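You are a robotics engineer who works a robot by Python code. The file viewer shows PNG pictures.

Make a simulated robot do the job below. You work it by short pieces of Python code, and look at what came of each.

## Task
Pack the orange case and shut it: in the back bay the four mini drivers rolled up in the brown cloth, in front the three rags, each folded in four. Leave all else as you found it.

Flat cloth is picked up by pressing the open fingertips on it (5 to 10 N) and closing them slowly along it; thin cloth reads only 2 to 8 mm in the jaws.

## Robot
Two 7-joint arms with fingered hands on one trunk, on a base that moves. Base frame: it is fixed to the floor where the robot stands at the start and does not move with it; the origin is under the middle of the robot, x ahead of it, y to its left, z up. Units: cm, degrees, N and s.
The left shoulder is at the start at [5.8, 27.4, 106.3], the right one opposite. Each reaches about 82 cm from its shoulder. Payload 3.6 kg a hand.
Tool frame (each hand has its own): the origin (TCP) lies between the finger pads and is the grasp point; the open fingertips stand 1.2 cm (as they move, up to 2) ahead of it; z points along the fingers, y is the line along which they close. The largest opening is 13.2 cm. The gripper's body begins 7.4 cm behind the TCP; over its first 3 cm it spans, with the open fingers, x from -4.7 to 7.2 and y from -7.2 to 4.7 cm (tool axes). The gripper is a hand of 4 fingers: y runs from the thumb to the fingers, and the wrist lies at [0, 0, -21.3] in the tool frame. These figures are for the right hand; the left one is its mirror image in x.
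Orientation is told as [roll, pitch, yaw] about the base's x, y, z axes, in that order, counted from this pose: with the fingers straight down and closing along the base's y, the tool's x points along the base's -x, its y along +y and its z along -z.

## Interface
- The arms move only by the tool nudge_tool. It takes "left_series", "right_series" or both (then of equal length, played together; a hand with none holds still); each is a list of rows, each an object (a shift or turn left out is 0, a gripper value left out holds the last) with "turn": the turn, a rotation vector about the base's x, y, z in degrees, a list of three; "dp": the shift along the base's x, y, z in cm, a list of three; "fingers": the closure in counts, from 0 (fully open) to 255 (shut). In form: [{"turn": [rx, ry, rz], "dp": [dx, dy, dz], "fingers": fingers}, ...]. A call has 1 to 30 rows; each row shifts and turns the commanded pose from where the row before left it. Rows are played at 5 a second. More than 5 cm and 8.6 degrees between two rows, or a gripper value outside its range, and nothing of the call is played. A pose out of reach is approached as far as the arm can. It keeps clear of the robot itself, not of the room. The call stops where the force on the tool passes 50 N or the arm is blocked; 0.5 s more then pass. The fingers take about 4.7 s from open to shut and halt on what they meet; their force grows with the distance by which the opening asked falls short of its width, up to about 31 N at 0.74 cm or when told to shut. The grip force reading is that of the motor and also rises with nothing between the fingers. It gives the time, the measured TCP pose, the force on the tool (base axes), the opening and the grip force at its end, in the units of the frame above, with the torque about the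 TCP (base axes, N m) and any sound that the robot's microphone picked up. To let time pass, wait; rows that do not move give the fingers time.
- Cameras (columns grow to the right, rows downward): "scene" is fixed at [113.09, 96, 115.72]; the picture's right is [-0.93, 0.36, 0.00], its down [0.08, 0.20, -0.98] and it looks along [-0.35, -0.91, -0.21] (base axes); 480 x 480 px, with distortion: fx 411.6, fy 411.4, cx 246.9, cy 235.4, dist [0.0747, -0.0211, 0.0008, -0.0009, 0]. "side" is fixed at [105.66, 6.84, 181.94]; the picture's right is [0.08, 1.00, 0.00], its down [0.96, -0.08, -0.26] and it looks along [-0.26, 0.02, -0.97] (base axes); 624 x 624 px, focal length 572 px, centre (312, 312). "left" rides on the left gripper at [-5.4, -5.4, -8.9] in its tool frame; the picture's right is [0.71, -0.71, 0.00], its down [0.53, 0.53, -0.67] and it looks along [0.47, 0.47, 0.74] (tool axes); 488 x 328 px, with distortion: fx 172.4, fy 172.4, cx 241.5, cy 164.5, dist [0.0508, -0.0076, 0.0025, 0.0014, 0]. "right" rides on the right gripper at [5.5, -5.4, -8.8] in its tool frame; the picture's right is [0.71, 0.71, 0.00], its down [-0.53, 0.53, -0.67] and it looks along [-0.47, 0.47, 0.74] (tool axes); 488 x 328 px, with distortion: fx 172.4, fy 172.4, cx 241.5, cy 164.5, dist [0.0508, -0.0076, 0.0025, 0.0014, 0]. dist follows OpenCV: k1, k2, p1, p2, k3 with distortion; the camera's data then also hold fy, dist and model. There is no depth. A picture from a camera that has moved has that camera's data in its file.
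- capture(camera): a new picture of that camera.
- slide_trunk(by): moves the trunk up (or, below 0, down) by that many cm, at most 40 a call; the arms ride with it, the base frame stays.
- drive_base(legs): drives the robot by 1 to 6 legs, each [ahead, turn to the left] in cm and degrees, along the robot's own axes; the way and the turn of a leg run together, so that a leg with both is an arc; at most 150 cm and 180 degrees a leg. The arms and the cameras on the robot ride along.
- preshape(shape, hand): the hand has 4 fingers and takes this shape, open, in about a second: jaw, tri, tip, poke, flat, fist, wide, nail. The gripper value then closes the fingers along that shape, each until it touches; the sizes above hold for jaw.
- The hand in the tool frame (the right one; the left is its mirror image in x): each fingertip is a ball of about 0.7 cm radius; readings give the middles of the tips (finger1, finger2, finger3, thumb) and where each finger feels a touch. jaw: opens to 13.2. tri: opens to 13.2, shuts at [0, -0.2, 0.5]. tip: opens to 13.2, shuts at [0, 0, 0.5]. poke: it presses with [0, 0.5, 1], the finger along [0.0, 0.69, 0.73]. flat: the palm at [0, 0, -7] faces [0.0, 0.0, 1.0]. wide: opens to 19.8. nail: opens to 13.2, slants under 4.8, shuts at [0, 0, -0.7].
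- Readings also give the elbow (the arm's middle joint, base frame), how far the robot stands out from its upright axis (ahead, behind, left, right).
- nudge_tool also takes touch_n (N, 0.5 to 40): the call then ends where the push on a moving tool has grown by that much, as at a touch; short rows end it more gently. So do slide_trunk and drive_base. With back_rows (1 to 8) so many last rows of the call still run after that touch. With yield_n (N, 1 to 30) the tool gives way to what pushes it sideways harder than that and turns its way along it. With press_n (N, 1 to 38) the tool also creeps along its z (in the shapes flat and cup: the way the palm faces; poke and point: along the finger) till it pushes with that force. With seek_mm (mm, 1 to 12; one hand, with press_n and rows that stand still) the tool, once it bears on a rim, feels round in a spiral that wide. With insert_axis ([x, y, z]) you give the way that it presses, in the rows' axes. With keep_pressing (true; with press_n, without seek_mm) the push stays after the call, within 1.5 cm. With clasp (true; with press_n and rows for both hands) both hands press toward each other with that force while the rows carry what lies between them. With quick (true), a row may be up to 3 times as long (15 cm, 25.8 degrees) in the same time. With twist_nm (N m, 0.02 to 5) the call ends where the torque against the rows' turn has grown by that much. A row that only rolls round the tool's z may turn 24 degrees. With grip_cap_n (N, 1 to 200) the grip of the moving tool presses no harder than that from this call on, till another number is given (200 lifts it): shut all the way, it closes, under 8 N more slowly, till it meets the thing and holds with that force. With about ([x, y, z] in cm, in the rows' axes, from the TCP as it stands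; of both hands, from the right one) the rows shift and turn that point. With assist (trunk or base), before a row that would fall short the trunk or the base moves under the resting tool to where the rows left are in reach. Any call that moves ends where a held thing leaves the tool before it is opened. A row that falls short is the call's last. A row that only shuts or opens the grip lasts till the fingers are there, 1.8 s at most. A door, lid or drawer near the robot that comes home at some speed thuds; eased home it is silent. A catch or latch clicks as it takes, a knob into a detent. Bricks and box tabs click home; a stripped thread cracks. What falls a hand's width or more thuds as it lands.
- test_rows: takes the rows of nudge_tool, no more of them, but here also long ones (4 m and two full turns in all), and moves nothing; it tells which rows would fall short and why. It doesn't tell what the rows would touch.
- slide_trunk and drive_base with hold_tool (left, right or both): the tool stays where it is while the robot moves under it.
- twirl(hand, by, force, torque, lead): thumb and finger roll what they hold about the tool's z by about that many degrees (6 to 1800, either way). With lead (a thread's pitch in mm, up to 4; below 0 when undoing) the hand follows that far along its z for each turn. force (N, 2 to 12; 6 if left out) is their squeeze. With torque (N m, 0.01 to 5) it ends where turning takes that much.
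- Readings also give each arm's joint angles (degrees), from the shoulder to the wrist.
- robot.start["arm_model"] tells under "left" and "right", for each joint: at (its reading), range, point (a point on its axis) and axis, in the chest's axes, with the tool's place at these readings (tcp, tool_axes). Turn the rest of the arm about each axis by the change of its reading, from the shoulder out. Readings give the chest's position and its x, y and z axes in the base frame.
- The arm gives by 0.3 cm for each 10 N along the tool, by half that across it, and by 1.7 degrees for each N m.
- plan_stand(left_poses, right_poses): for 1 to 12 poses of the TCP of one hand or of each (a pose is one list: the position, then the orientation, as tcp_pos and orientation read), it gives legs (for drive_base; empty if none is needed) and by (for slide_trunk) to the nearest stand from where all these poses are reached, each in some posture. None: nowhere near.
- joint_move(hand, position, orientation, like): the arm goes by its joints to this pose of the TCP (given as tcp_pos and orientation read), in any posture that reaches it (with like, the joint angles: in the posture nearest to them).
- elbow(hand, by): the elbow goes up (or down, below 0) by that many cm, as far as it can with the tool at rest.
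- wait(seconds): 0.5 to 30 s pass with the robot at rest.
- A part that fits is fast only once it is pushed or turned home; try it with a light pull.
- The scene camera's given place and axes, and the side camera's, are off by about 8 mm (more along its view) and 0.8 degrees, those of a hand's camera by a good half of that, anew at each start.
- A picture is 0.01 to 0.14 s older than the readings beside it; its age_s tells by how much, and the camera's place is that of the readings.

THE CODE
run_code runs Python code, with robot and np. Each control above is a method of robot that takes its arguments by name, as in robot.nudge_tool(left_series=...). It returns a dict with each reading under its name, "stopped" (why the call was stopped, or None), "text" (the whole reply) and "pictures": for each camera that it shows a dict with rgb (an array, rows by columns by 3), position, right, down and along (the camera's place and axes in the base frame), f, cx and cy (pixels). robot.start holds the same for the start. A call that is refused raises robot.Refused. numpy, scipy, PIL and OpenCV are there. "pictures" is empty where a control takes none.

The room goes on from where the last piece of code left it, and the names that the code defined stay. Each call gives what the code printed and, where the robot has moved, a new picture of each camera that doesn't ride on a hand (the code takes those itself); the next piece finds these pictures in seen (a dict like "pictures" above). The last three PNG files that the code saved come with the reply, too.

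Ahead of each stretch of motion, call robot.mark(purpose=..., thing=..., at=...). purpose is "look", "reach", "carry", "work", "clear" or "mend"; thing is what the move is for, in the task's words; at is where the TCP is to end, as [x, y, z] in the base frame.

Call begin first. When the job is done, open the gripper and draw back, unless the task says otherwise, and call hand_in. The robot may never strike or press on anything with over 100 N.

Request:
begin()

```text
The code runs in /workdir/runs/start0.
time: 0.0
left_tcp_pos: [45.62, 30.47, 103.93]
left_orientation: [0.3, 0.1, 0.1]
left_force: [0.0, 0.0, 0.0]
left_wrist_torque: [0.0, 0.0, 0.0]
left_opening: 13.18
left_grasp_force: 0.0
left_shape: jaw
left_fingertips: [[-7.32, 0.0, 0.59], [0.01, 7.32, 0.55], [7.3, -0.09, 0.47], [-0.04, -7.26, 0.48]]
left_joint angles: [115.4, 75.6, -86.0, 97.1, -63.5, 98.1, -44.0]
left_elbow: [23.9, 48.89, 120.19]
right_tcp_pos: [48.01, -7.79, 109.6]
right_orientation: [0.2, 0.2, -0.4]
right_force: [0.0, 0.0, 0.0]
right_wrist_torque: [0.0, 0.0, 0.0]
right_opening: 13.18
right_grasp_force: 0.0
right_shape: jaw
right_fingertips: [[7.27, -0.01, 0.5], [0.0, 7.19, 0.5], [-7.18, -0.04, 0.56], [0.01, -7.31, 0.55]]
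right_joint angles: [128.6, 39.2, -89.5, 69.7, 126.5, -98.2, -32.3]
right_elbow: [30.7, -30.4, 125.21]
trunk travel left (down, up): [-31.5, 36.1]
robot x, y, heading: [-0.03, -0.07, 0.1]
stands out: [56.0, 25.0, 56.0, 38.0]
chest position: [1.86, 0.0, 103.78]
chest axes: [[0.9963, 0.0, -0.0856], [0.0, 1.0, 0.0], [0.0856, 0.0, 0.9963]]
at 0 s; pictures: scene, side
```

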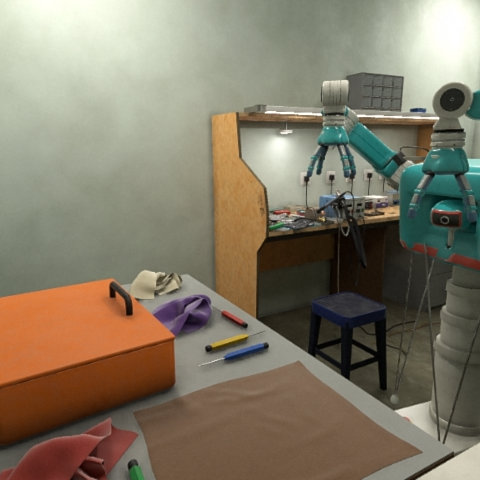

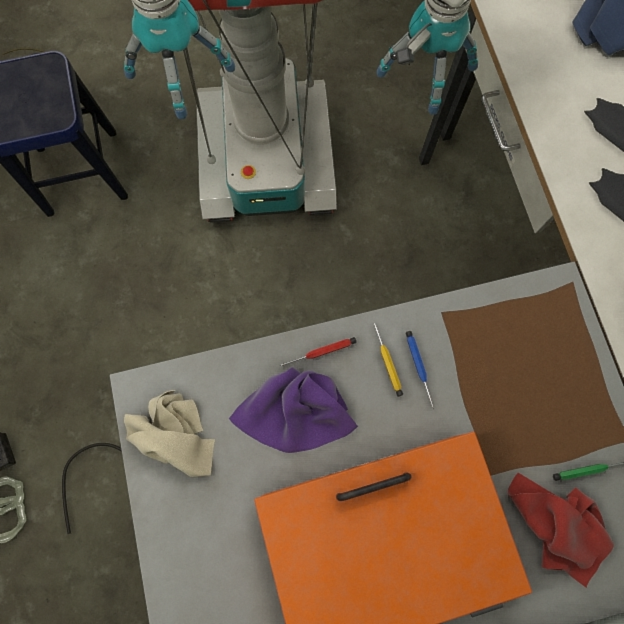

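```python
import numpy as np, cv2, json
from PIL import Image
print(robot.start.keys())
print(robot.start['text'] if 'text' in robot.start else '')
pics=robot.start['pictures']
for k,v in pics.items():
    print(k,{kk:vv for kk,vv in v.items() if kk!='rgb'})
def save(name,rgb,s=1,box=None):
    im=Image.fromarray(np.asarray(rgb).astype(np.uint8))
    if box: im=im.crop(box)
    if s!=1: im=im.resize((int(im.width*s),int(im.height*s)),Image.LANCZOS)
    im.save(name)
save('side0.png',pics['side']['rgb'],2)
save('scene0.png',pics['scene']['rgb'],2.5)
l=robot.capture(camera='left'); r=robot.capture(camera='right')
print(l.keys())
L=l['pictures']['left'];R=r['pictures']['right']
print({kk:vv for kk,vv in L.items() if kk!='rgb'})
save('hands0.png',np.vstack([L['rgb'],R['rgb']]),2)
print(robot.start['arm_model'])
```

```text
dict_keys(['stopped', 'text', 'time', 'left_tcp_pos', 'left_orientation', 'left_force', 'left_wrist_torque', 'left_opening', 'left_grasp_force', 'left_shape', 'left_fingertips', 'left_joint angles', 'left_elbow', 'right_tcp_pos', 'right_orientation', 'right_force', 'right_wrist_torque', 'right_opening', 'right_grasp_force', 'right_shape', 'right_fingertips', 'right_joint angles', 'right_elbow', 'trunk travel left (down, up)', 'robot x, y, heading', 'stands out', 'chest position', 'chest axes', 'pictures', 'arm_model'])
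time: 0.0
left_tcp_pos: [45.62, 30.47, 103.93]
left_orientation: [0.3, 0.1, 0.1]
left_force: [0.0, 0.0, 0.0]
left_wrist_torque: [0.0, 0.0, 0.0]
left_opening: 13.18
left_grasp_force: 0.0
left_shape: jaw
left_fingertips: [[-7.32, 0.0, 0.59], [0.01, 7.32, 0.55], [7.3, -0.09, 0.47], [-0.04, -7.26, 0.48]]
left_joint angles: [115.4, 75.6, -86.0, 97.1, -63.5, 98.1, -44.0]
left_elbow: [23.9, 48.89, 120.19]
right_tcp_pos: [48.01, -7.79, 109.6]
right_orientation: [0.2, 0.2, -0.4]
right_force: [0.0, 0.0, 0.0]
right_wrist_torque: [0.0, 0.0, 0.0]
right_opening: 13.18
right_grasp_force: 0.0
right_shape: jaw
right_fingertips: [[7.27, -0.01, 0.5], [0.0, 7.19, 0.5], [-7.18, -0.04, 0.56], [0.01, -7.31, 0.55]]
right_joint angles: [128.6, 39.2, -89.5, 69.7, 126.5, -98.2, -32.3]
right_elbow: [30.7, -30.4, 125.21]
trunk travel left (down, up): [-31.5, 36.1]
robot x, y, heading: [-0.03, -0.07, 0.1]
stands out: [56.0, 25.0, 56.0, 38.0]
chest position: [1.86, 0.0, 103.78]
chest axes: [[0.9963, 0.0, -0.0856], [0.0, 1.0, 0.0], [0.0856, 0.0, 0.9963]]
scene {'position': array([113.09,  96.  , 115.72]), 'right': array([-0.9334,  0.3589,  0.    ]), 'down': array([ 0.0758,  0.1972, -0.9774]), 'along': array([-0.3508, -0.9123, -0.2113]), 'f': 411.6, 'cx': 246.9, 'cy': 235.4, 'fy': 411.4, 'dist': array([ 0.0747, -0.0211,  0.0008, -0.0009,  0.    ]), 'model': 'radial', 'age_s': 0.041}
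right {'position': array([ 42.47, -13.24, 118.43]), 'right': array([-0.7021,  0.7121,  0.0049]), 'down': array([0.532 , 0.5199, 0.6684]), 'along': array([ 0.4733,  0.4718, -0.7438]), 'f': 172.4, 'cx': 241.5, 'cy': 164.5, 'fy': 172.4, 'dist': array([ 0.0508, -0.0076,  0.0025,  0.0014,  0.    ]), 'model': 'radial', 'age_s': 0.044}
left {'position': array([ 50.92,  25.14, 112.89]), 'right': array([-0.7064, -0.7078, -0.0032]), 'down': array([-0.5258,  0.5217,  0.6719]), 'along': array([-0.4739,  0.4763, -0.7407]), 'f': 172.4, 'cx': 241.5, 'cy': 164.5, 'fy': 172.4, 'dist': array([ 0.0508, -0.0076,  0.0025,  0.0014,  0.    ]), 'model': 'radial', 'age_s': 0.018}
side {'position': array([105.66,   6.84, 181.94]), 'right': array([0.0813, 0.9967, 0.    ]), 'down': array([ 0.9633, -0.0786, -0.2568]), 'along': array([-0.256 ,  0.0209, -0.9665]), 'f': 572.4, 'cx': 312.0, 'cy': 312.0, 'age_s': 0.028}
dict_keys(['stopped', 'text', 'taken', 'pictures'])
{'position': array([ 50.92,  25.14, 112.89]), 'right': array([-0.7064, -0.7078, -0.0032]), 'down': array([-0.5258,  0.5217,  0.6719]), 'along': array([-0.4739,  0.4763, -0.7407]), 'f': 172.4, 'cx': 241.5, 'cy': 164.5, 'fy': 172.4, 'dist': array([ 0.0508, -0.0076,  0.0025,  0.0014,  0.    ]), 'model': 'radial', 'age_s': 0.018}
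{'left': {'at': [115.44, 75.64, -86.01, 97.05, -63.48, 98.15, -43.98], 'range': [[-66.0, 170.0], [-23.0, 147.0], [-147.0, 147.0], [2.0, 144.0], [-164.0, 164.0], [-115.0, 115.0], [-172.0, 172.0]], 'point': [[1.89, 21.45, 0.14], [3.7, 27.41, 2.89], [8.12, 34.41, 7.26], [20.58, 48.91, 18.21], [28.42, 44.29, 21.46], [41.62, 30.34, 25.3], [42.08, 30.37, 19.82]], 'axis': [[0.0003, -0.9553, -0.2956], [-0.4305, -0.2669, 0.8623], [-0.472, -0.7477, -0.4671], [0.483, 0.2239, -0.8465], [-0.6739, 0.7123, -0.1962], [0.7159, 0.6952, 0.0649], [-0.0853, -0.0052, 0.9963]], 'slides': [False, False, False, False, False, False, False], 'tcp': [43.43, 30.45, 4.09], 'tool_axes': [[-0.9964, -0.001, -0.0853], [-0.0015, 1.0, 0.0051], [0.0853, 0.0052, -0.9963]]}, 'right': {'at': [128.59, 39.21, -89.51, 69.73, 126.52, -98.17, -32.27], 'range': [[-66.0, 170.0], [-23.0, 147.0], [-147.0, 147.0], [2.0, 144.0], [-164.0, 164.0], [-115.0, 115.0], [-172.0, 172.0]], 'point': [[1.89, -21.46, 0.14], [3.45, -27.3, 3.26], [10.23, -29.05, 9.48], [26.88, -30.36, 23.85], [33.37, -24.16, 27.45], [43.57, -7.86, 31.15], [44.03, -7.84, 25.67]], 'axis': [[-0.0003, -0.9554, 0.2955], [0.6245, -0.231, -0.7461], [0.724, -0.1874, 0.6639], [-0.627, 0.2227, 0.7465], [0.5208, 0.8325, 0.189], [0.8388, -0.5402, 0.0684], [0.0834, 0.0033, -0.9965]], 'slides': [False, False, False, False, False, False, False], 'tcp': [45.34, -7.79, 9.94], 'tool_axes': [[-0.9965, 0.0074, -0.0833], [0.0071, 1.0, 0.0039], [0.0834, 0.0033, -0.9965]]}}
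at 0 s; pictures: side0.png, scene0.png, hands0.png
```

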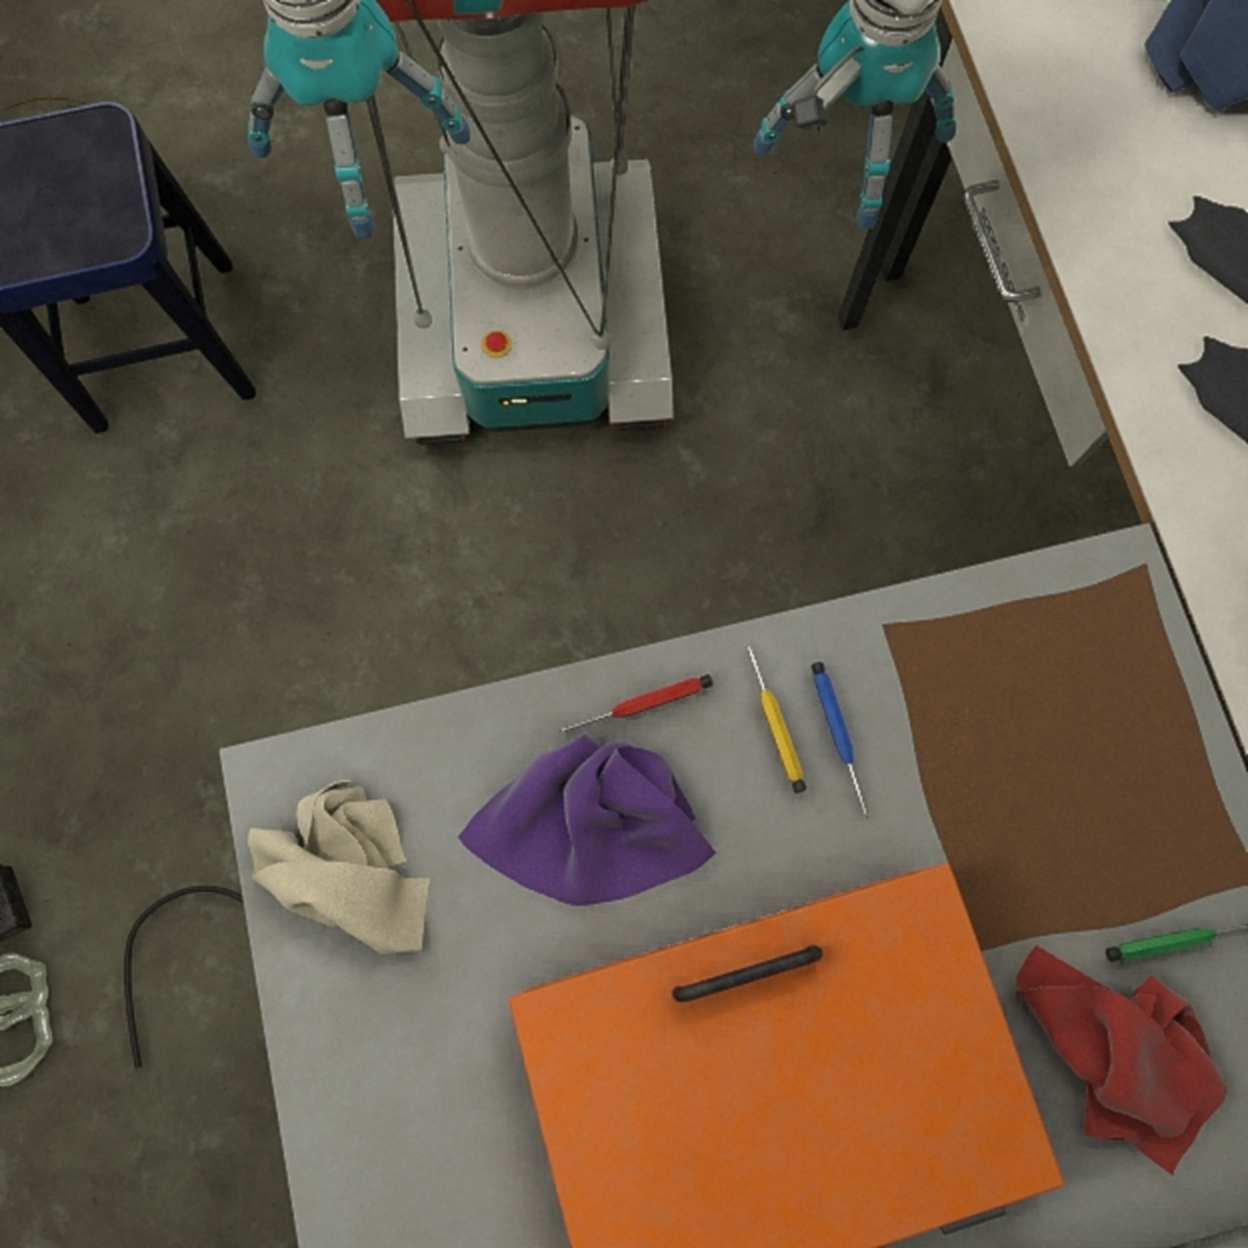

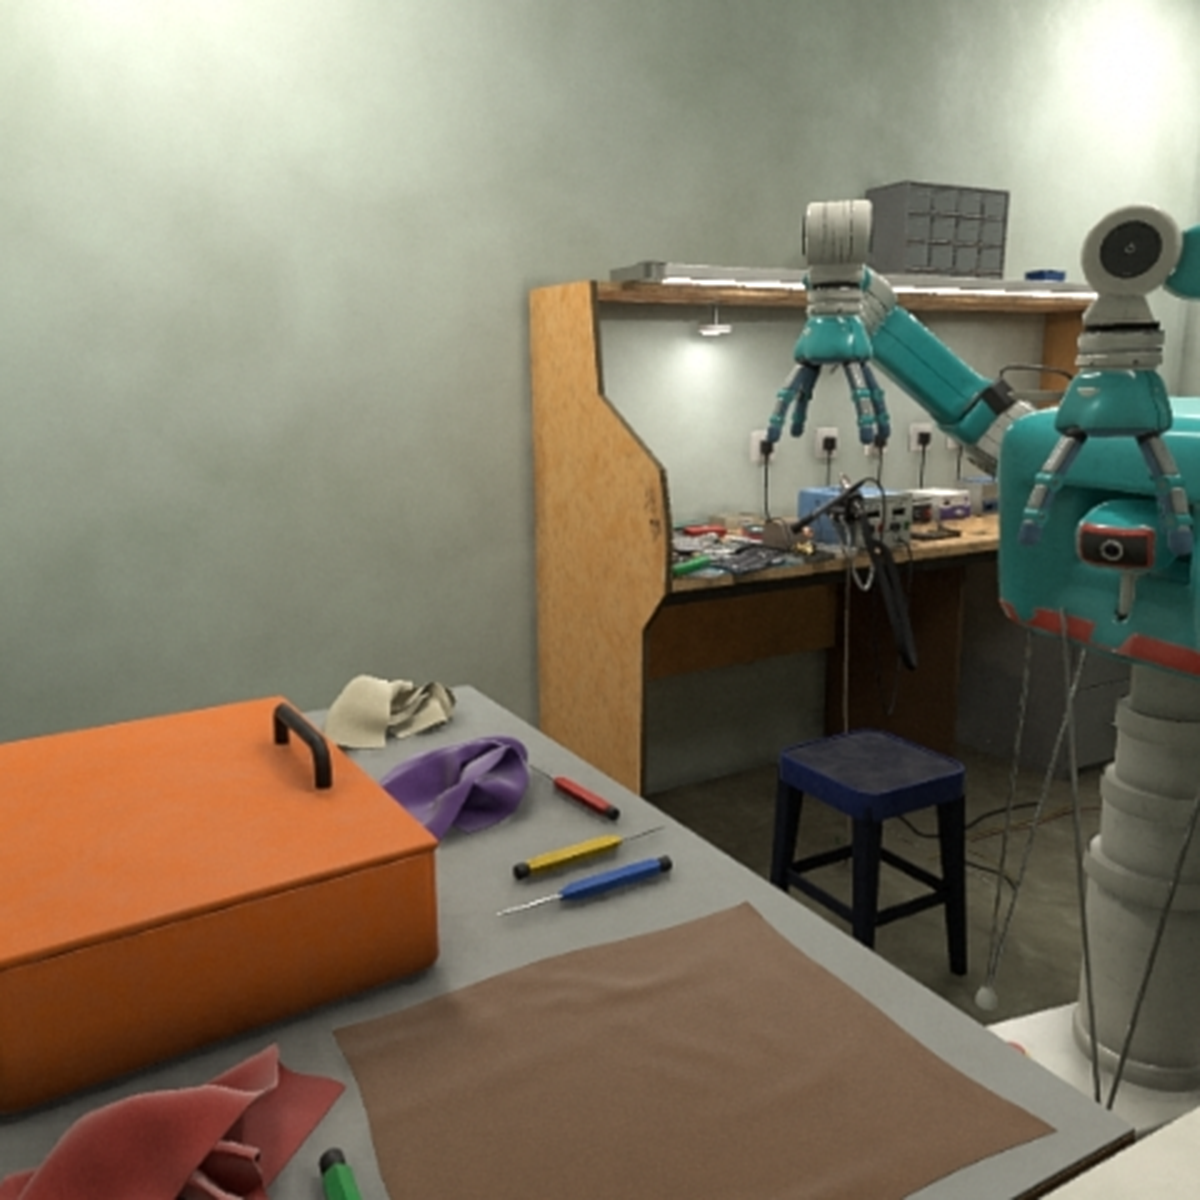

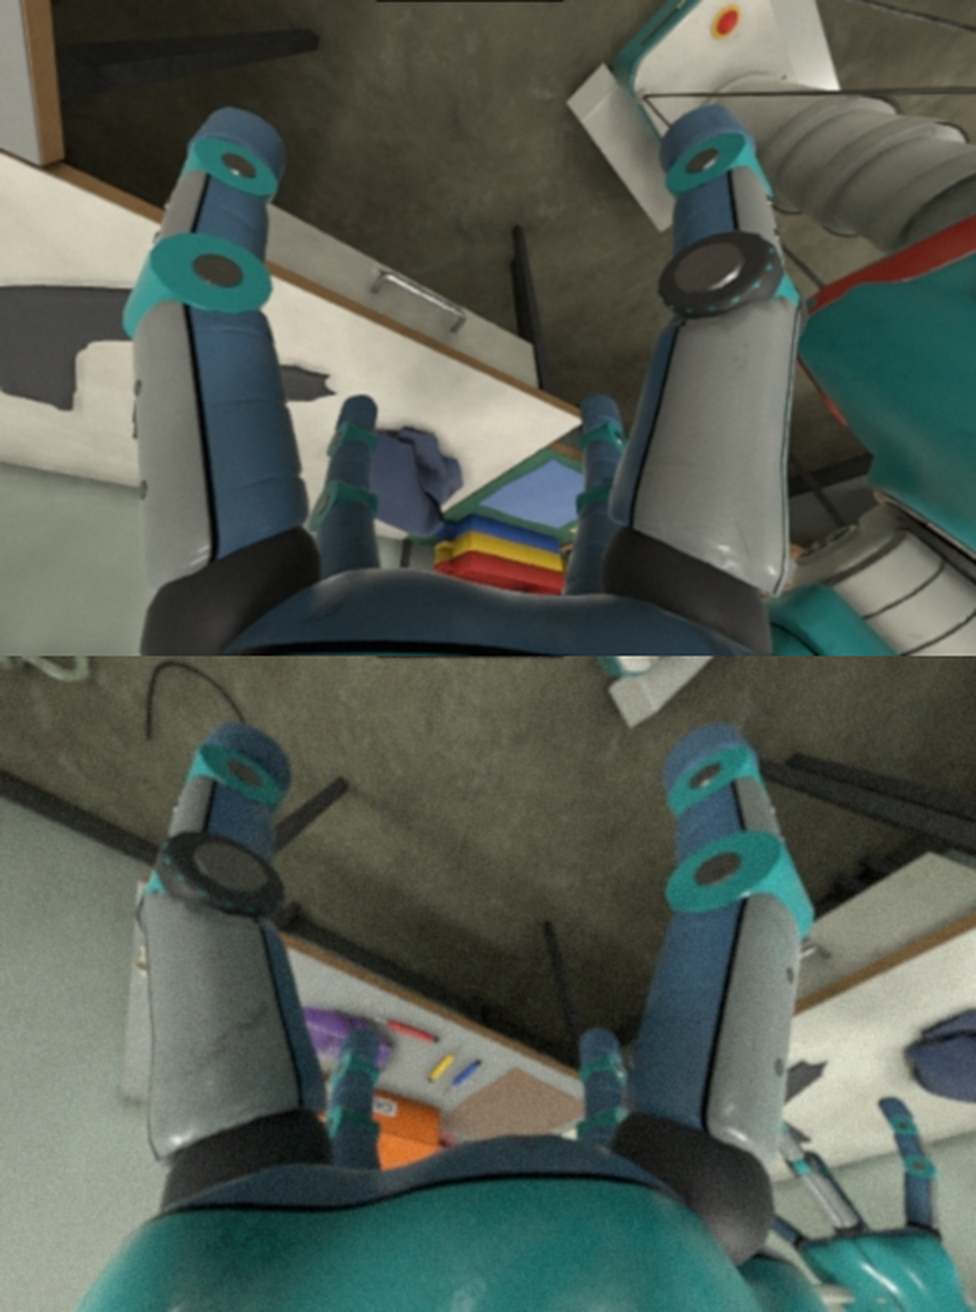

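```python
def ray(c,u,v):
    fy=c.get('fy',c['f'])
    if 'dist' in c and c['dist'] is not None:
        K=np.array([[c['f'],0,c['cx']],[0,fy,c['cy']],[0,0,1.]])
        x,y=cv2.undistortPointsIter(np.array([[[u,v]]],float),K,np.array(c['dist'],float),None,None,(3,100,1e-9))[0,0]
    else:
        x,y=(u-c['cx'])/c['f'],(v-c['cy'])/fy
    d=x*np.array(c['right'])+y*np.array(c['down'])+np.array(c['along'])
    return np.array(c['position'],float),d/np.linalg.norm(d)
def proj(c,P):
    P=np.atleast_2d(np.array(P,float))-np.array(c['position'])
    X=np.c_[P@c['right'],P@c['down'],P@c['along']]
    K=np.array([[c['f'],0,c['cx']],[0,c.get('fy',c['f']),c['cy']],[0,0,1.]])
    d=np.array(c['dist'],float) if 'dist' in c else np.zeros(5)
    return cv2.projectPoints(X,np.zeros(3),np.zeros(3),K,d)[0][:,0]
def tri(*obs):
    A=np.zeros((3,3));b=np.zeros(3);rs=[]
    for c,u,v in obs:
        o,d=ray(c,u,v);M=np.eye(3)-np.outer(d,d);A+=M;b+=M@o;rs.append((o,M))
    p=np.linalg.solve(A,b)
    return p,[round(float(np.linalg.norm(M@(p-o))),2) for o,M in rs]
def onz(c,u,v,z):
    o,d=ray(c,u,v);return o+d*(z-o[2])/d[2]
S0=pics['side'];C0=pics['scene']
F={'tabR':((221,749),(467,686)),'tabL':((1150,523),(1135,1132)),'clA':((884,625),(747,903)),'clB':((1146,564),(1056,1130)),
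'lidL':((947,866),(437,840)),'lidR':((511,998),(281,697)),'redcap':((707,681),(613,813)),'yelcap':((799,787),(520,871)),'yeltip':((750,647),(664,826)),'blucap':((818,667),(665,863)),'blutip':((866,815),(498,914)),'grncap':((1113,953),(333,1160)),'redrag':((1036,946),(345,1086)),'hL':((816,953),(322,745)),'hR':((680,995),(281,708))}
for k,(a,b) in F.items():
    p,e=tri((S0,a[0]/2-.25,a[1]/2-.25),(C0,b[0]/2.5-.3,b[1]/2.5-.3));print(k,p.round(1),e)
```

```text
tabR [ 86.  -29.4  75.6] [0.38, 0.38]
tabL [71.5 61.1 76.8] [0.31, 0.31]
clA [79.4 33.9 76.7] [0.43, 0.43]
clB [75.5 59.9 77. ] [0.43, 0.43]
lidL [102.3  33.8  85.7] [0.56, 0.56]
lidR [109.7  -2.7  85.2] [0.56, 0.56]
redcap [83.5 16.5 77.1] [0.48, 0.48]
yelcap [94.  23.8 77.1] [0.48, 0.48]
yeltip [80.5 20.9 77.2] [0.53, 0.53]
blucap [83.1 27.  77.2] [0.46, 0.46]
blutip [97.1 29.5 77.2] [0.37, 0.37]
grncap [110.6  49.4  77.6] [0.55, 0.55]
redrag [109.5  43.1  76.7] [0.61, 0.61]
hL [108.1  21.7  88.7] [0.57, 0.57]
hR [110.4  10.8  88.4] [0.61, 0.61]
at 0 s; pictures: none, as the robot has not moved
```

```python
from PIL import ImageDraw
TH=np.radians(9.1); O=np.array([79.0,14.5,0])   # table frame: a = into the table, b = to the left
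EA=np.array([np.cos(TH),np.sin(TH),0]);EB=np.array([-np.sin(TH),np.cos(TH),0]);EZ=np.array([0,0,1.])
def T2W(a,b,z): return O+a*EA+b*EB+z*EZ
def W2T(p):
    q=np.array(p)-O;return np.array([q@EA,q@EB,q[2]])
def rect(c,z,ar=(-5,65),br=(-50,55),s=11,grid=5,name=None):
    # picture as the robot sees it: up = +a, left = +b
    aa=np.arange(ar[1],ar[0],-1/s);bb=np.arange(br[1],br[0],-1/s)
    B,A=np.meshgrid(bb,aa)
    P=O+A.reshape(-1,1)*EA+B.reshape(-1,1)*EB+z*EZ
    Q=P-np.array(c['position']);X=Q@c['right'];Y=Q@c['down'];Z=Q@c['along']
    x=X/Z;y=Y/Z
    if 'dist' in c:
        k1,k2,p1,p2,k3=c['dist'];r2=x*x+y*y;g=1+k1*r2+k2*r2*r2+k3*r2**3
        x,y=x*g+2*p1*x*y+p2*(r2+2*x*x),y*g+p1*(r2+2*y*y)+2*p2*x*y
        x[r2>4]=1e3
    u=(x*c['f']+c['cx']);v=(y*c.get('fy',c['f'])+c['cy']);u[Z<=0]=-10
    im=cv2.remap(np.asarray(c['rgb']).astype(np.uint8),u.reshape(A.shape).astype(np.float32),v.reshape(A.shape).astype(np.float32),cv2.INTER_CUBIC)
    I=Image.fromarray(im);d=ImageDraw.Draw(I,'RGBA')
    if grid:
        for a in np.arange(np.ceil(ar[0]/grid)*grid,ar[1],grid):
            y=(ar[1]-a)*s;d.line([(0,y),(I.width,y)],fill=(0,255,255,60));d.text((2,y),f'{a:.0f}',fill=(255,255,0,255))
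        for b in np.arange(np.ceil(br[0]/grid)*grid,br[1],grid):
            x=(br[1]-b)*s;d.line([(x,0),(x,I.height)],fill=(0,255,255,60));d.text((x+2,2),f'{b:.0f}',fill=(255,255,0,255))
    if name:I.save(name)
    return I
rect(S0,76.5,name='top.png')
save('r.png',R['rgb'],8,(140,130,310,270))
for k,(a,b) in F.items():
    p,e=tri((S0,a[0]/2-.25,a[1]/2-.25),(C0,b[0]/2.5-.3,b[1]/2.5-.3));print(k,W2T(p).round(1))
print(W2T(onz(S0,1062/2,1185/2,85.7)),W2T(onz(S0,1000/2,1218/2,84)))
print(W2T([0,0,0]))
```

```text
tabR [  0.  -44.4  75.6]
tabL [-0.  47.2 76.8]
clA [ 3.5 19.1 76.7]
clB [ 3.8 45.3 77. ]
lidL [26.1 15.4 85.7]
lidR [ 27.6 -21.8  85.2]
redcap [ 4.7  1.3 77.1]
yelcap [16.3  6.8 77.1]
yeltip [ 2.5  6.  77.2]
blucap [ 6.  11.7 77.2]
blutip [20.3 12.  77.2]
grncap [36.8 29.4 77.6]
redrag [34.6 23.4 76.7]
hL [29.9  2.5 88.7]
hR [30.4 -8.6 88.4]
[51.68317472 16.41776468 85.7       ] [53.23292529 11.44764213 84.        ]
[-80.29898271  -1.82301288   0.        ]
at 0 s; pictures: top.png, r.png
```

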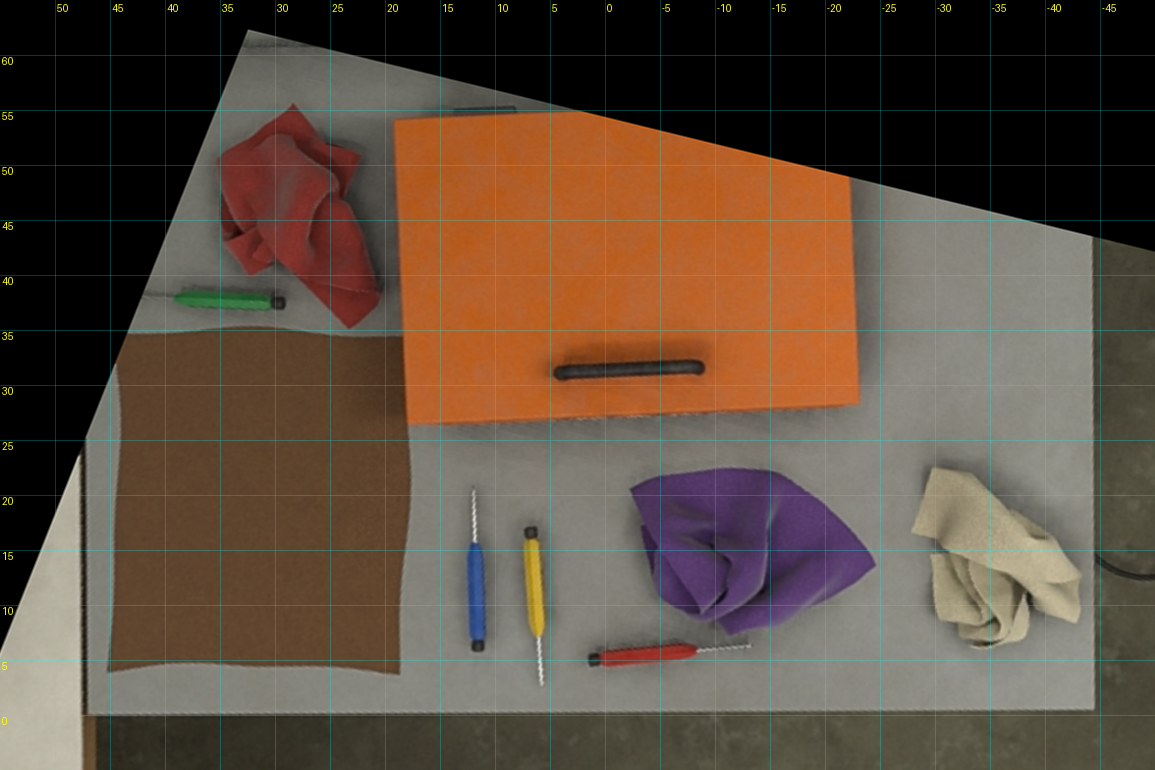

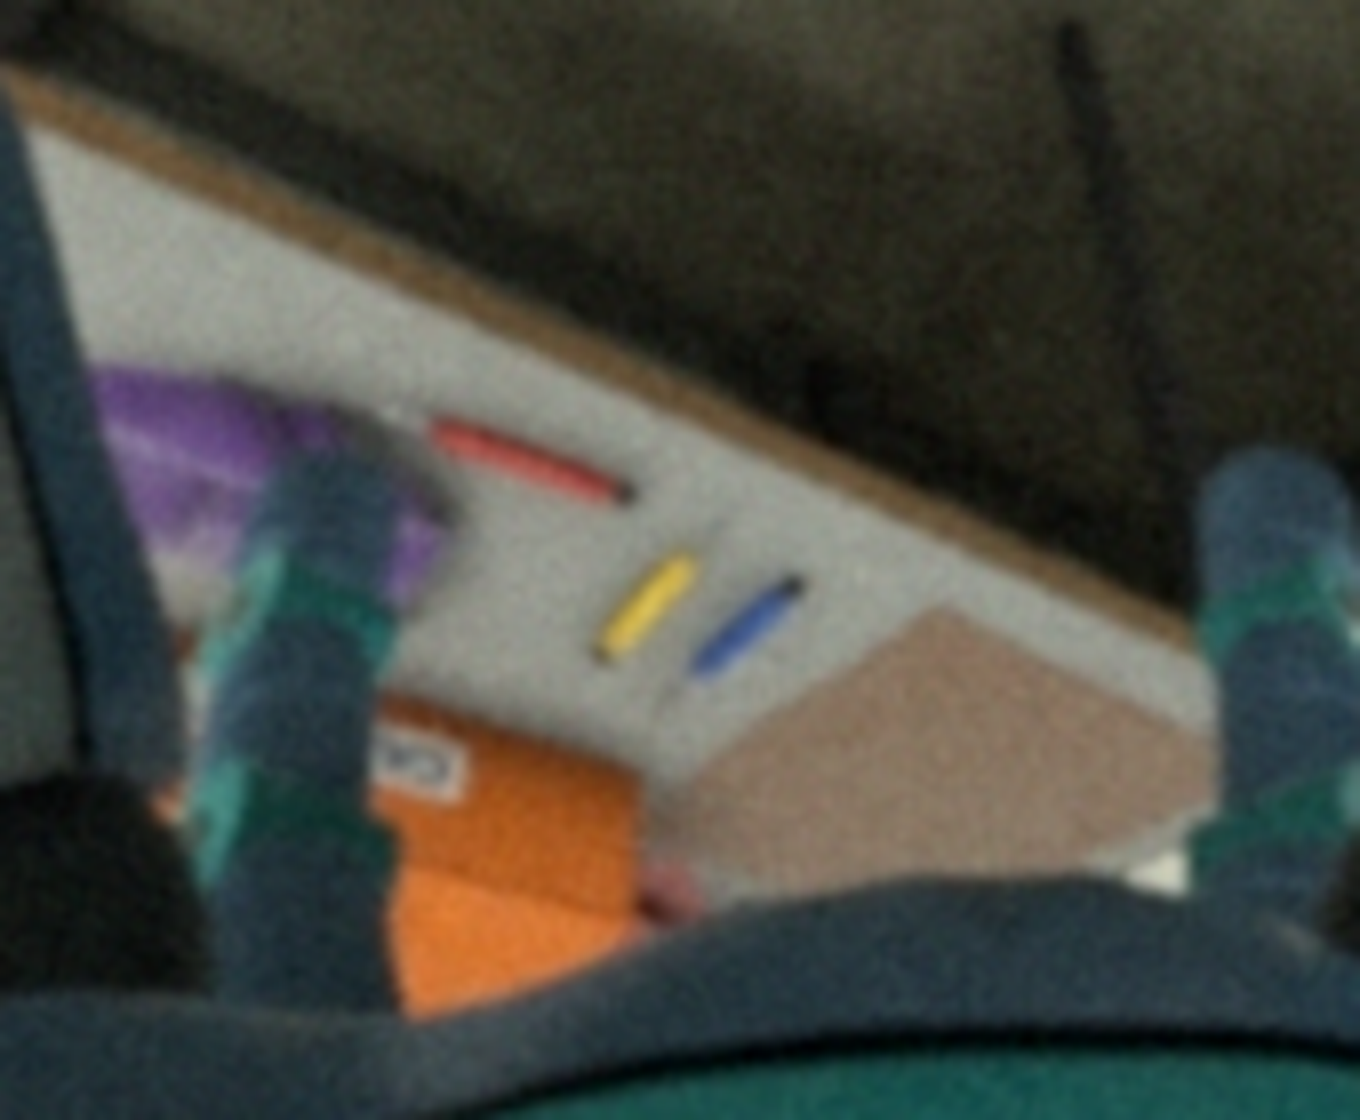

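```python
import time
from scipy.spatial.transform import Rotation as Rot, Slerp
from scipy.optimize import least_squares
R0=np.diag([-1.,1,-1])
def o2R(o): return Rot.from_euler('xyz',o,degrees=True).as_matrix()@R0
def R2o(R): return Rot.from_matrix(R@R0).as_euler('xyz',degrees=True)
AM=robot.start['arm_model']
def rv(ax,ang):
    ax=np.array(ax,float);ax/=np.linalg.norm(ax);K=np.array([[0,-ax[2],ax[1]],[ax[2],0,-ax[0]],[-ax[1],ax[0],0]]);a=np.radians(ang)
    return np.eye(3)+np.sin(a)*K+(1-np.cos(a))*K@K
def fk(h,q):
    m=AM[h];R=np.eye(3);t=np.zeros(3);pts=[]
    for i in range(7):
        p=np.array(m['point'][i]);pts.append(R@p+t)
        Ri=rv(m['axis'][i],q[i]-m['at'][i]);t=t+R@(p-Ri@p);R=R@Ri
    return R@np.array(m['tcp'])+t,R@np.array(m['tool_axes']).T,pts
st=robot.start
for h in('left','right'):
    p,Rr,pts=fk(h,st[h+'_joint angles']);Cx=np.array(st['chest axes']).T
    print(Cx@p+st['chest position'],R2o(Cx@Rr))
# robot body points
for n,(a,b) in {'rod ball R':((423,319),(987,998)),'estop':((496,343),(1018,1050))}.items():
    print(n,tri((S0,a[0]/2,a[1]/2),(C0,b[0]/2.5,b[1]/2.5)))
for n,(u,v,z) in {'base FR':(400,400,22),'base FL':(672,378,22),'base BR':(394,177,22),'base BL':(650,160,22),'front':(530,380,28),'rodL':(600,338,28),'chest':(520,15,90),'bench leg':(848,325,0),'bench leg2':(893,278,0),'drawer handle':(1005,297,68),'drawer handle2':(968,193,68),'apron':(1072,465,62)}.items():
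    p=onz(S0,u/2,v/2,z);print(n,p.round(1),W2T(p).round(1))
for u,v in[(1000,600),(1080,640),(1200,670),(1080,560)]:
    o,d=ray(C0,u/2.5,v/2.5)
    for x in(8,13): print((u,v),(o+d*(x-o[0])/d[0]).round(1))
def P(a,b,z,o): return list(T2W(a,b,z))+list(o)
print(robot.plan_stand(right_poses=[P(46,-3,80,[0,0,9])]))
print(robot.plan_stand(right_poses=[P(30,-3,88,[0,0,9]),P(59,-3,106,[0,25,9])]))
```

```text
[ 45.48059333  30.41198526 104.0970003 ] [ 0.30652806  0.02093178 -0.0309764 ]
[ 47.88805267  -7.79357069 109.81855126] [ 0.17147841  0.11367195 -0.4038253 ]
rod ball R (array([ 10.58273001, -16.69979642,  21.34937773]), [0.81, 0.81])
estop (array([15.41649219, -5.38451533, 21.53177718]), [1.14, 1.14])
base FR [ 25.3 -20.9  22. ] [-58.6 -26.4  22. ]
base FL [25.  20.8 22. ] [-52.3  14.8  22. ]
base BR [-14.1 -20.6  22. ] [-97.5 -19.9  22. ]
base BL [-13.9  20.8  22. ] [-90.7  20.9  22. ]
front [26.6 -0.6 28. ] [-54.1  -6.6  28. ]
rodL [20.6 10.2 28. ] [-58.3   5.   28. ]
chest [19.7  3.8 90. ] [-60.2  -1.2  90. ]
bench leg [ 6.2 54.7  0. ] [-65.5  51.2   0. ]
bench leg2 [-2.4 63.9  0. ] [-72.6  61.7   0. ]
drawer handle [41.4 54.7 68. ] [-30.8  45.6  68. ]
drawer handle2 [27.8 52.7 68. ] [-44.5  45.8  68. ]
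apron [59.5 61.2 62. ] [-11.8  49.2  62. ]
(1000, 600) [  8.  -21.8  82.1]
(1000, 600) [ 13.  -16.2  83.7]
(1080, 640) [ 8.  -6.6 79.9]
(1080, 640) [13.  -1.7 81.6]
(1200, 670) [ 8.  11.  80.8]
(1200, 670) [13.  15.1 82.4]
(1080, 560) [ 8.  -7.9 90.5]
(1080, 560) [13.  -2.9 91.7]
{'stopped': None, 'text': 'legs: [[0.0, 26.6], [67.08, 0.0], [0.0, 3.4]]\nby: 0.0', 'legs': [[0.0, 26.6], [67.08, 0.0], [0.0, 3.4]], 'by': 0.0, 'pictures': {}}
{'stopped': None, 'text': 'legs: [[0.0, 24.0], [73.87, 0.0], [0.0, 36.0]]\nby: 30.0', 'legs': [[0.0, 24.0], [73.87, 0.0], [0.0, 36.0]], 'by': 30.0, 'pictures': {}}
at 0 s; pictures: scene, side
```

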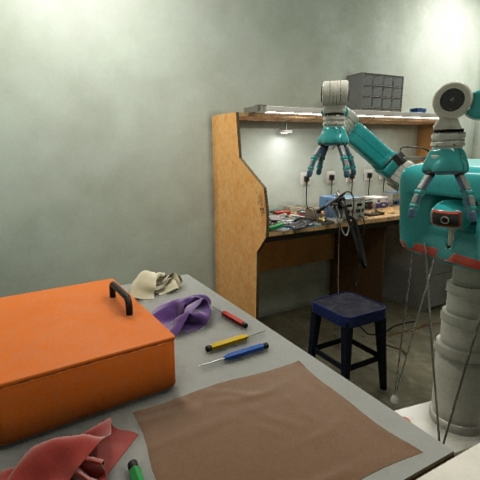

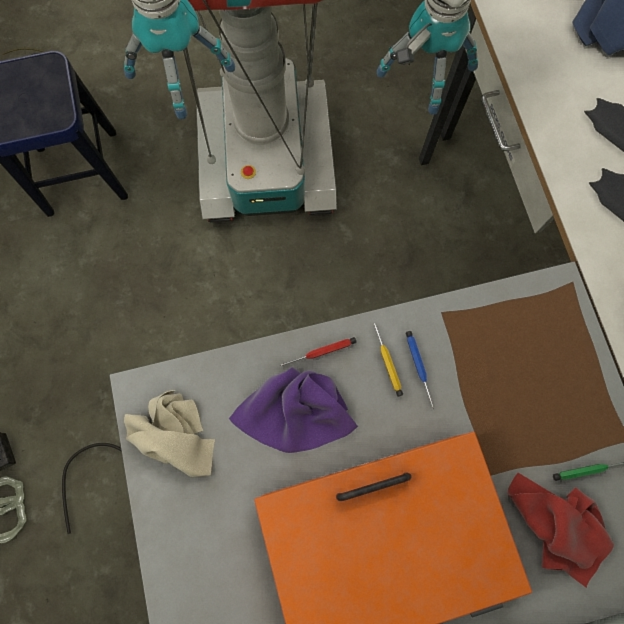

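```python
ST=dict(robot.start)
LOG=[]
def upd(r,show=True):
    for k,v in r.items():
        if k not in('pictures',): ST[k]=v
    LOG.append({k:v for k,v in r.items() if k!='pictures'})
    if show: brief(r)
    return r
def brief(r):
    s=f"t={r.get('time')} stopped={r.get('stopped')}"
    for h in('left','right'):
        if h+'_tcp_pos' in r:
            s+=f"\n {h[0]}: T{W2T(r[h+'_tcp_pos']).round(2).tolist()} o{r[h+'_orientation']} F{r[h+'_force']} open {r[h+'_opening']} g {r[h+'_grasp_force']} q{np.round(r[h+'_joint angles']).astype(int).tolist()}"
    known=('stopped','text','time','pictures','chest position','chest axes','stands out','robot x, y, heading','trunk travel left (down, up)')
    for k,v in r.items():
        if k in known: continue
        if any(k==h+'_'+x for h in('left','right') for x in('tcp_pos','orientation','force','opening','grasp_force','joint angles','elbow','fingertips','shape','wrist_torque')): continue
        s+=f"\n  {k}: {v}"
    print(s)
def pose(h): return np.array(ST[h+'_tcp_pos'],float),o2R(ST[h+'_orientation'])
RT=np.c_[EA,EB,EZ]   # table axes in the base frame
def ori(yaw=0,lean=(0,0,0)):
    # hand down, yaw from the table's axes; lean = rotation vector in table axes (deg), applied after
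    return RT@Rot.from_rotvec(np.radians(lean)).as_matrix()@rv([0,0,1],yaw)@R0
def oriZY(z,y):
    z=RT@np.array(z,float);z/=np.linalg.norm(z);y=RT@np.array(y,float);y-=z*(y@z);y/=np.linalg.norm(y)
    return np.c_[np.cross(y,z),y,z]
def chest_at(a,b,hd,dz=0):
    Rz=rv([0,0,1],hd+9.1);return T2W(a,b,0)+Rz@np.array([1.89,0.07,103.78+dz]),Rz@np.array(robot.start['chest axes']).T
def chest_now(): return np.array(ST['chest position'],float),np.array(ST['chest axes']).T
def ik(h,p,R,ch=None,q0=None):
    cp,cR=ch if ch is not None else chest_now()
    pl=cR.T@(np.array(p)-cp);Rl=cR.T@R
    rg=np.array(AM[h]['range']);q0=np.clip(np.array(ST[h+'_joint angles'] if q0 is None else q0,float),rg[:,0]+1.1,rg[:,1]-1.1)
    def f(q):
        a,b,_=fk(h,q);return np.r_[a-pl,Rot.from_matrix(b@Rl.T).as_rotvec()*20,(q-q0)*0.002]
    s=least_squares(f,q0,bounds=(rg[:,0]+1,rg[:,1]-1));e=f(s.x)
    return s.x,np.linalg.norm(e[:3]),np.degrees(np.linalg.norm(e[3:6])/20)
def ikpath(h,poses,ch=None,q0=None):
    q=q0
    for p,R in poses:
        q,e,er=ik(h,p,R,ch,q);cp,cR=ch if ch is not None else chest_now()
        print(h[0],W2T(p).round(1),'err %.1f %.1f'%(e,er),np.round(q).astype(int),'elbow',W2T(cR@fk(h,q)[2][3]+cp).round(0))
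    return q
def lidpt(th,r,n,b,ha=53.,hz=84.5):
    t=np.radians(th);return T2W(ha-r*np.cos(t)+n*np.sin(t),b,hz+r*np.sin(t)+n*np.cos(t))
for stand in[(-19,6,0),(-18,4,-5)]:
    ch=chest_at(*stand);print(stand)
    ikpath('right',[(T2W(30,-3,98),ori(-45))]+[(lidpt(t,22.8,3.5,-3),ori(-88,(0,0,0))) for t in(0,15,30)],ch)
    ps=[]
    for t,z in[(30,(.61,-.71,-.35)),(50,(.55,-.75,-.37)),(70,(.5,-.8,-.35)),(90,(.5,-.8,-.33)),(105,(.5,-.8,-.33))]:
        n=np.array([np.sin(np.radians(t)),0,np.cos(np.radians(t))])
        ps.append((lidpt(t,23,0.5,14),oriZY(z,n)))
    ikpath('left',ps,ch)
```

```text
(-19, 6, 0)
r [30. -3. 98.] err 0.0 0.0 [ 124   41 -102   83  125  -80   14] elbow [ 13. -26. 123.]
r [30.2 -3.  88. ] err 0.0 0.0 [ 121   37 -113   88  125  -63   57] elbow [ 15. -24. 121.]
r [31.9 -3.  93.8] err 0.0 0.0 [ 124   37 -111   81  129  -72   52] elbow [ 14. -24. 122.]
r [35.  -3.  98.9] err 0.0 0.0 [ 125   34 -109   66  132  -82   45] elbow [ 14. -22. 122.]
l [33.3 14.  96.4] err 0.0 0.0 [  83   67  -76  123 -148   26  -92] elbow [  9.  56. 108.]
l [ 38.6  14.  102.4] err 0.0 0.0 [  90   65  -73  107 -100   22 -121] elbow [ 11.  54. 110.]
l [ 45.6  14.  106.3] err 0.0 0.0 [  85   53  -57   83  -72   35 -140] elbow [ 14.  50. 107.]
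l [ 53.5  14.  107.5] err 0.0 0.0 [  89   38  -52   51  -62   45 -142] elbow [ 17.  42. 107.]
l [ 59.4  14.  106.6] err 1.2 3.0 [ 100   23  -63   11  -39   53 -150] elbow [ 18.  32. 110.]
(-18, 4, -5)
r [30. -3. 98.] err 0.0 0.0 [125  32 -99  76 127 -80  12] elbow [ 12. -26. 122.]
r [30.2 -3.  88. ] err 0.0 0.0 [ 122   27 -112   81  128  -65   55] elbow [ 14. -24. 120.]
r [31.9 -3.  93.8] err 0.0 0.0 [ 125   28 -109   73  131  -73   50] elbow [ 13. -24. 122.]
r [35.  -3.  98.9] err 0.0 0.0 [ 126   24 -107   57  134  -84   42] elbow [ 13. -22. 121.]
l [33.3 14.  96.4] err 0.0 0.0 [  79   79  -75  131 -152   26  -87] elbow [ 10.  56. 109.]
l [ 38.6  14.  102.4] err 0.0 0.0 [  90   78  -77  116 -103   18 -115] elbow [ 11.  54. 112.]
l [ 45.6  14.  106.3] err 0.0 0.0 [  82   67  -59   93  -70   31 -137] elbow [ 15.  51. 108.]
l [ 53.5  14.  107.5] err 0.0 0.0 [  85   54  -56   67  -60   40 -137] elbow [ 18.  45. 107.]
l [ 59.4  14.  106.6] err 0.0 0.0 [  91   39  -53   35  -53   51 -139] elbow [ 21.  37. 108.]
at 0 s; pictures: none, as the robot has not moved
```

```python
def arc(x,y,h,L,t):
    h=np.radians(h);t_=np.radians(t)
    if abs(t_)<1e-6: return x+L*np.cos(h),y+L*np.sin(h),np.degrees(h)
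    r=L/t_;return x+r*(np.sin(h+t_)-np.sin(h)),y-r*(np.cos(h+t_)-np.cos(h)),np.degrees(h+t_)
def scurve(goal,hd):
    x0,y0,h0=ST['robot x, y, heading']
    def f(v):
        s=arc(x0,y0,h0,v[0],v[1]);s=arc(*s,v[0],hd-h0-v[1]);return [s[0]-goal[0],s[1]-goal[1]]
    v=least_squares(f,[30,10]).x
    return [[float(v[0]),float(v[1])],[float(v[0]),float(hd-h0-v[1])]]
legs=scurve(T2W(-18.5,4,0),4.1);print(legs)
robot.mark(purpose='reach',thing='handle of the orange case',at=T2W(30,-3,98).tolist())
t0=time.time()
upd(robot.preshape(shape='tip',hand='right'),False);upd(robot.preshape(shape='tip',hand='left'),False)
print(ST['left_fingertips'],ST['right_fingertips'])
r=upd(robot.drive_base(legs=legs));print(r['text'],time.time()-t0)
def cap(n): return robot.capture(camera=n)['pictures'][n]
L1,R1=cap('left'),cap('right')
save('hands.png',np.vstack([L1['rgb'],R1['rgb']]),2)
```

```text
[[31.31125962618026, 26.874262886738446], [31.31125962618026, -22.874262886738446]]
[[-9.46, 0.01, -0.81], [0.01, 7.32, 0.55], [9.29, 0.04, -0.79], [-0.04, -7.26, 0.48]] [[9.63, 0.03, -0.87], [0.0, 7.19, 0.5], [-9.57, -0.02, -0.88], [0.01, -7.31, 0.55]]
t=6.2 stopped=None
 l: T[29.77, 30.79, 103.94] o[0.3, 0.1, 3.8] F[0.1, -0.2, 0.2] open 13.18 g 0.0 q[115, 76, -86, 97, -64, 98, -44]
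 r: T[28.59, -7.54, 109.53] o[0.2, 0.2, 3.3] F[0.1, 0.1, 0.0] open 13.18 g 0.1 q[128, 39, -89, 70, 126, -98, -32]
time: 6.2
left_tcp_pos: [103.53, 49.61, 103.94]
left_orientation: [0.3, 0.1, 3.8]
left_force: [0.1, -0.2, 0.2]
left_wrist_torque: [0.02, 0.01, 0.0]
left_opening: 13.18
left_grasp_force: 0.0
left_shape: tip
left_fingertips: [[-9.63, -0.05, -0.95], [0.01, 7.32, 0.55], [9.68, -0.01, -0.96], [-0.04, -7.26, 0.48]]
left_joint angles: [115.4, 75.6, -85.9, 97.0, -63.5, 98.2, -43.9]
left_elbow: [80.72, 66.6, 120.08]
right_tcp_pos: [108.42, 11.58, 109.53]
right_orientation: [0.2, 0.2, 3.3]
right_force: [0.1, 0.1, 0.0]
right_wrist_torque: [-0.01, 0.01, 0.01]
right_opening: 13.18
right_grasp_force: 0.1
right_shape: tip
right_fingertips: [[9.63, 0.03, -0.87], [0.0, 7.19, 0.5], [-9.57, -0.02, -0.88], [0.01, -7.31, 0.55]]
right_joint angles: [128.5, 39.3, -89.4, 69.8, 126.4, -98.2, -32.2]
right_elbow: [92.72, -12.11, 125.2]
trunk travel left (down, up): [-31.5, 36.1]
robot x, y, heading: [60.26, 16.32, 3.7]
stands out: [58.0, 26.0, 56.0, 38.0]
chest position: [61.91, 16.4, 103.79]
chest axes: [[0.9942, 0.0648, -0.0857], [-0.065, 0.9979, 0.0], [0.0855, 0.0055, 0.9963]] 4.8868608474731445
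at 6 s; pictures: scene, side, hands.png
```

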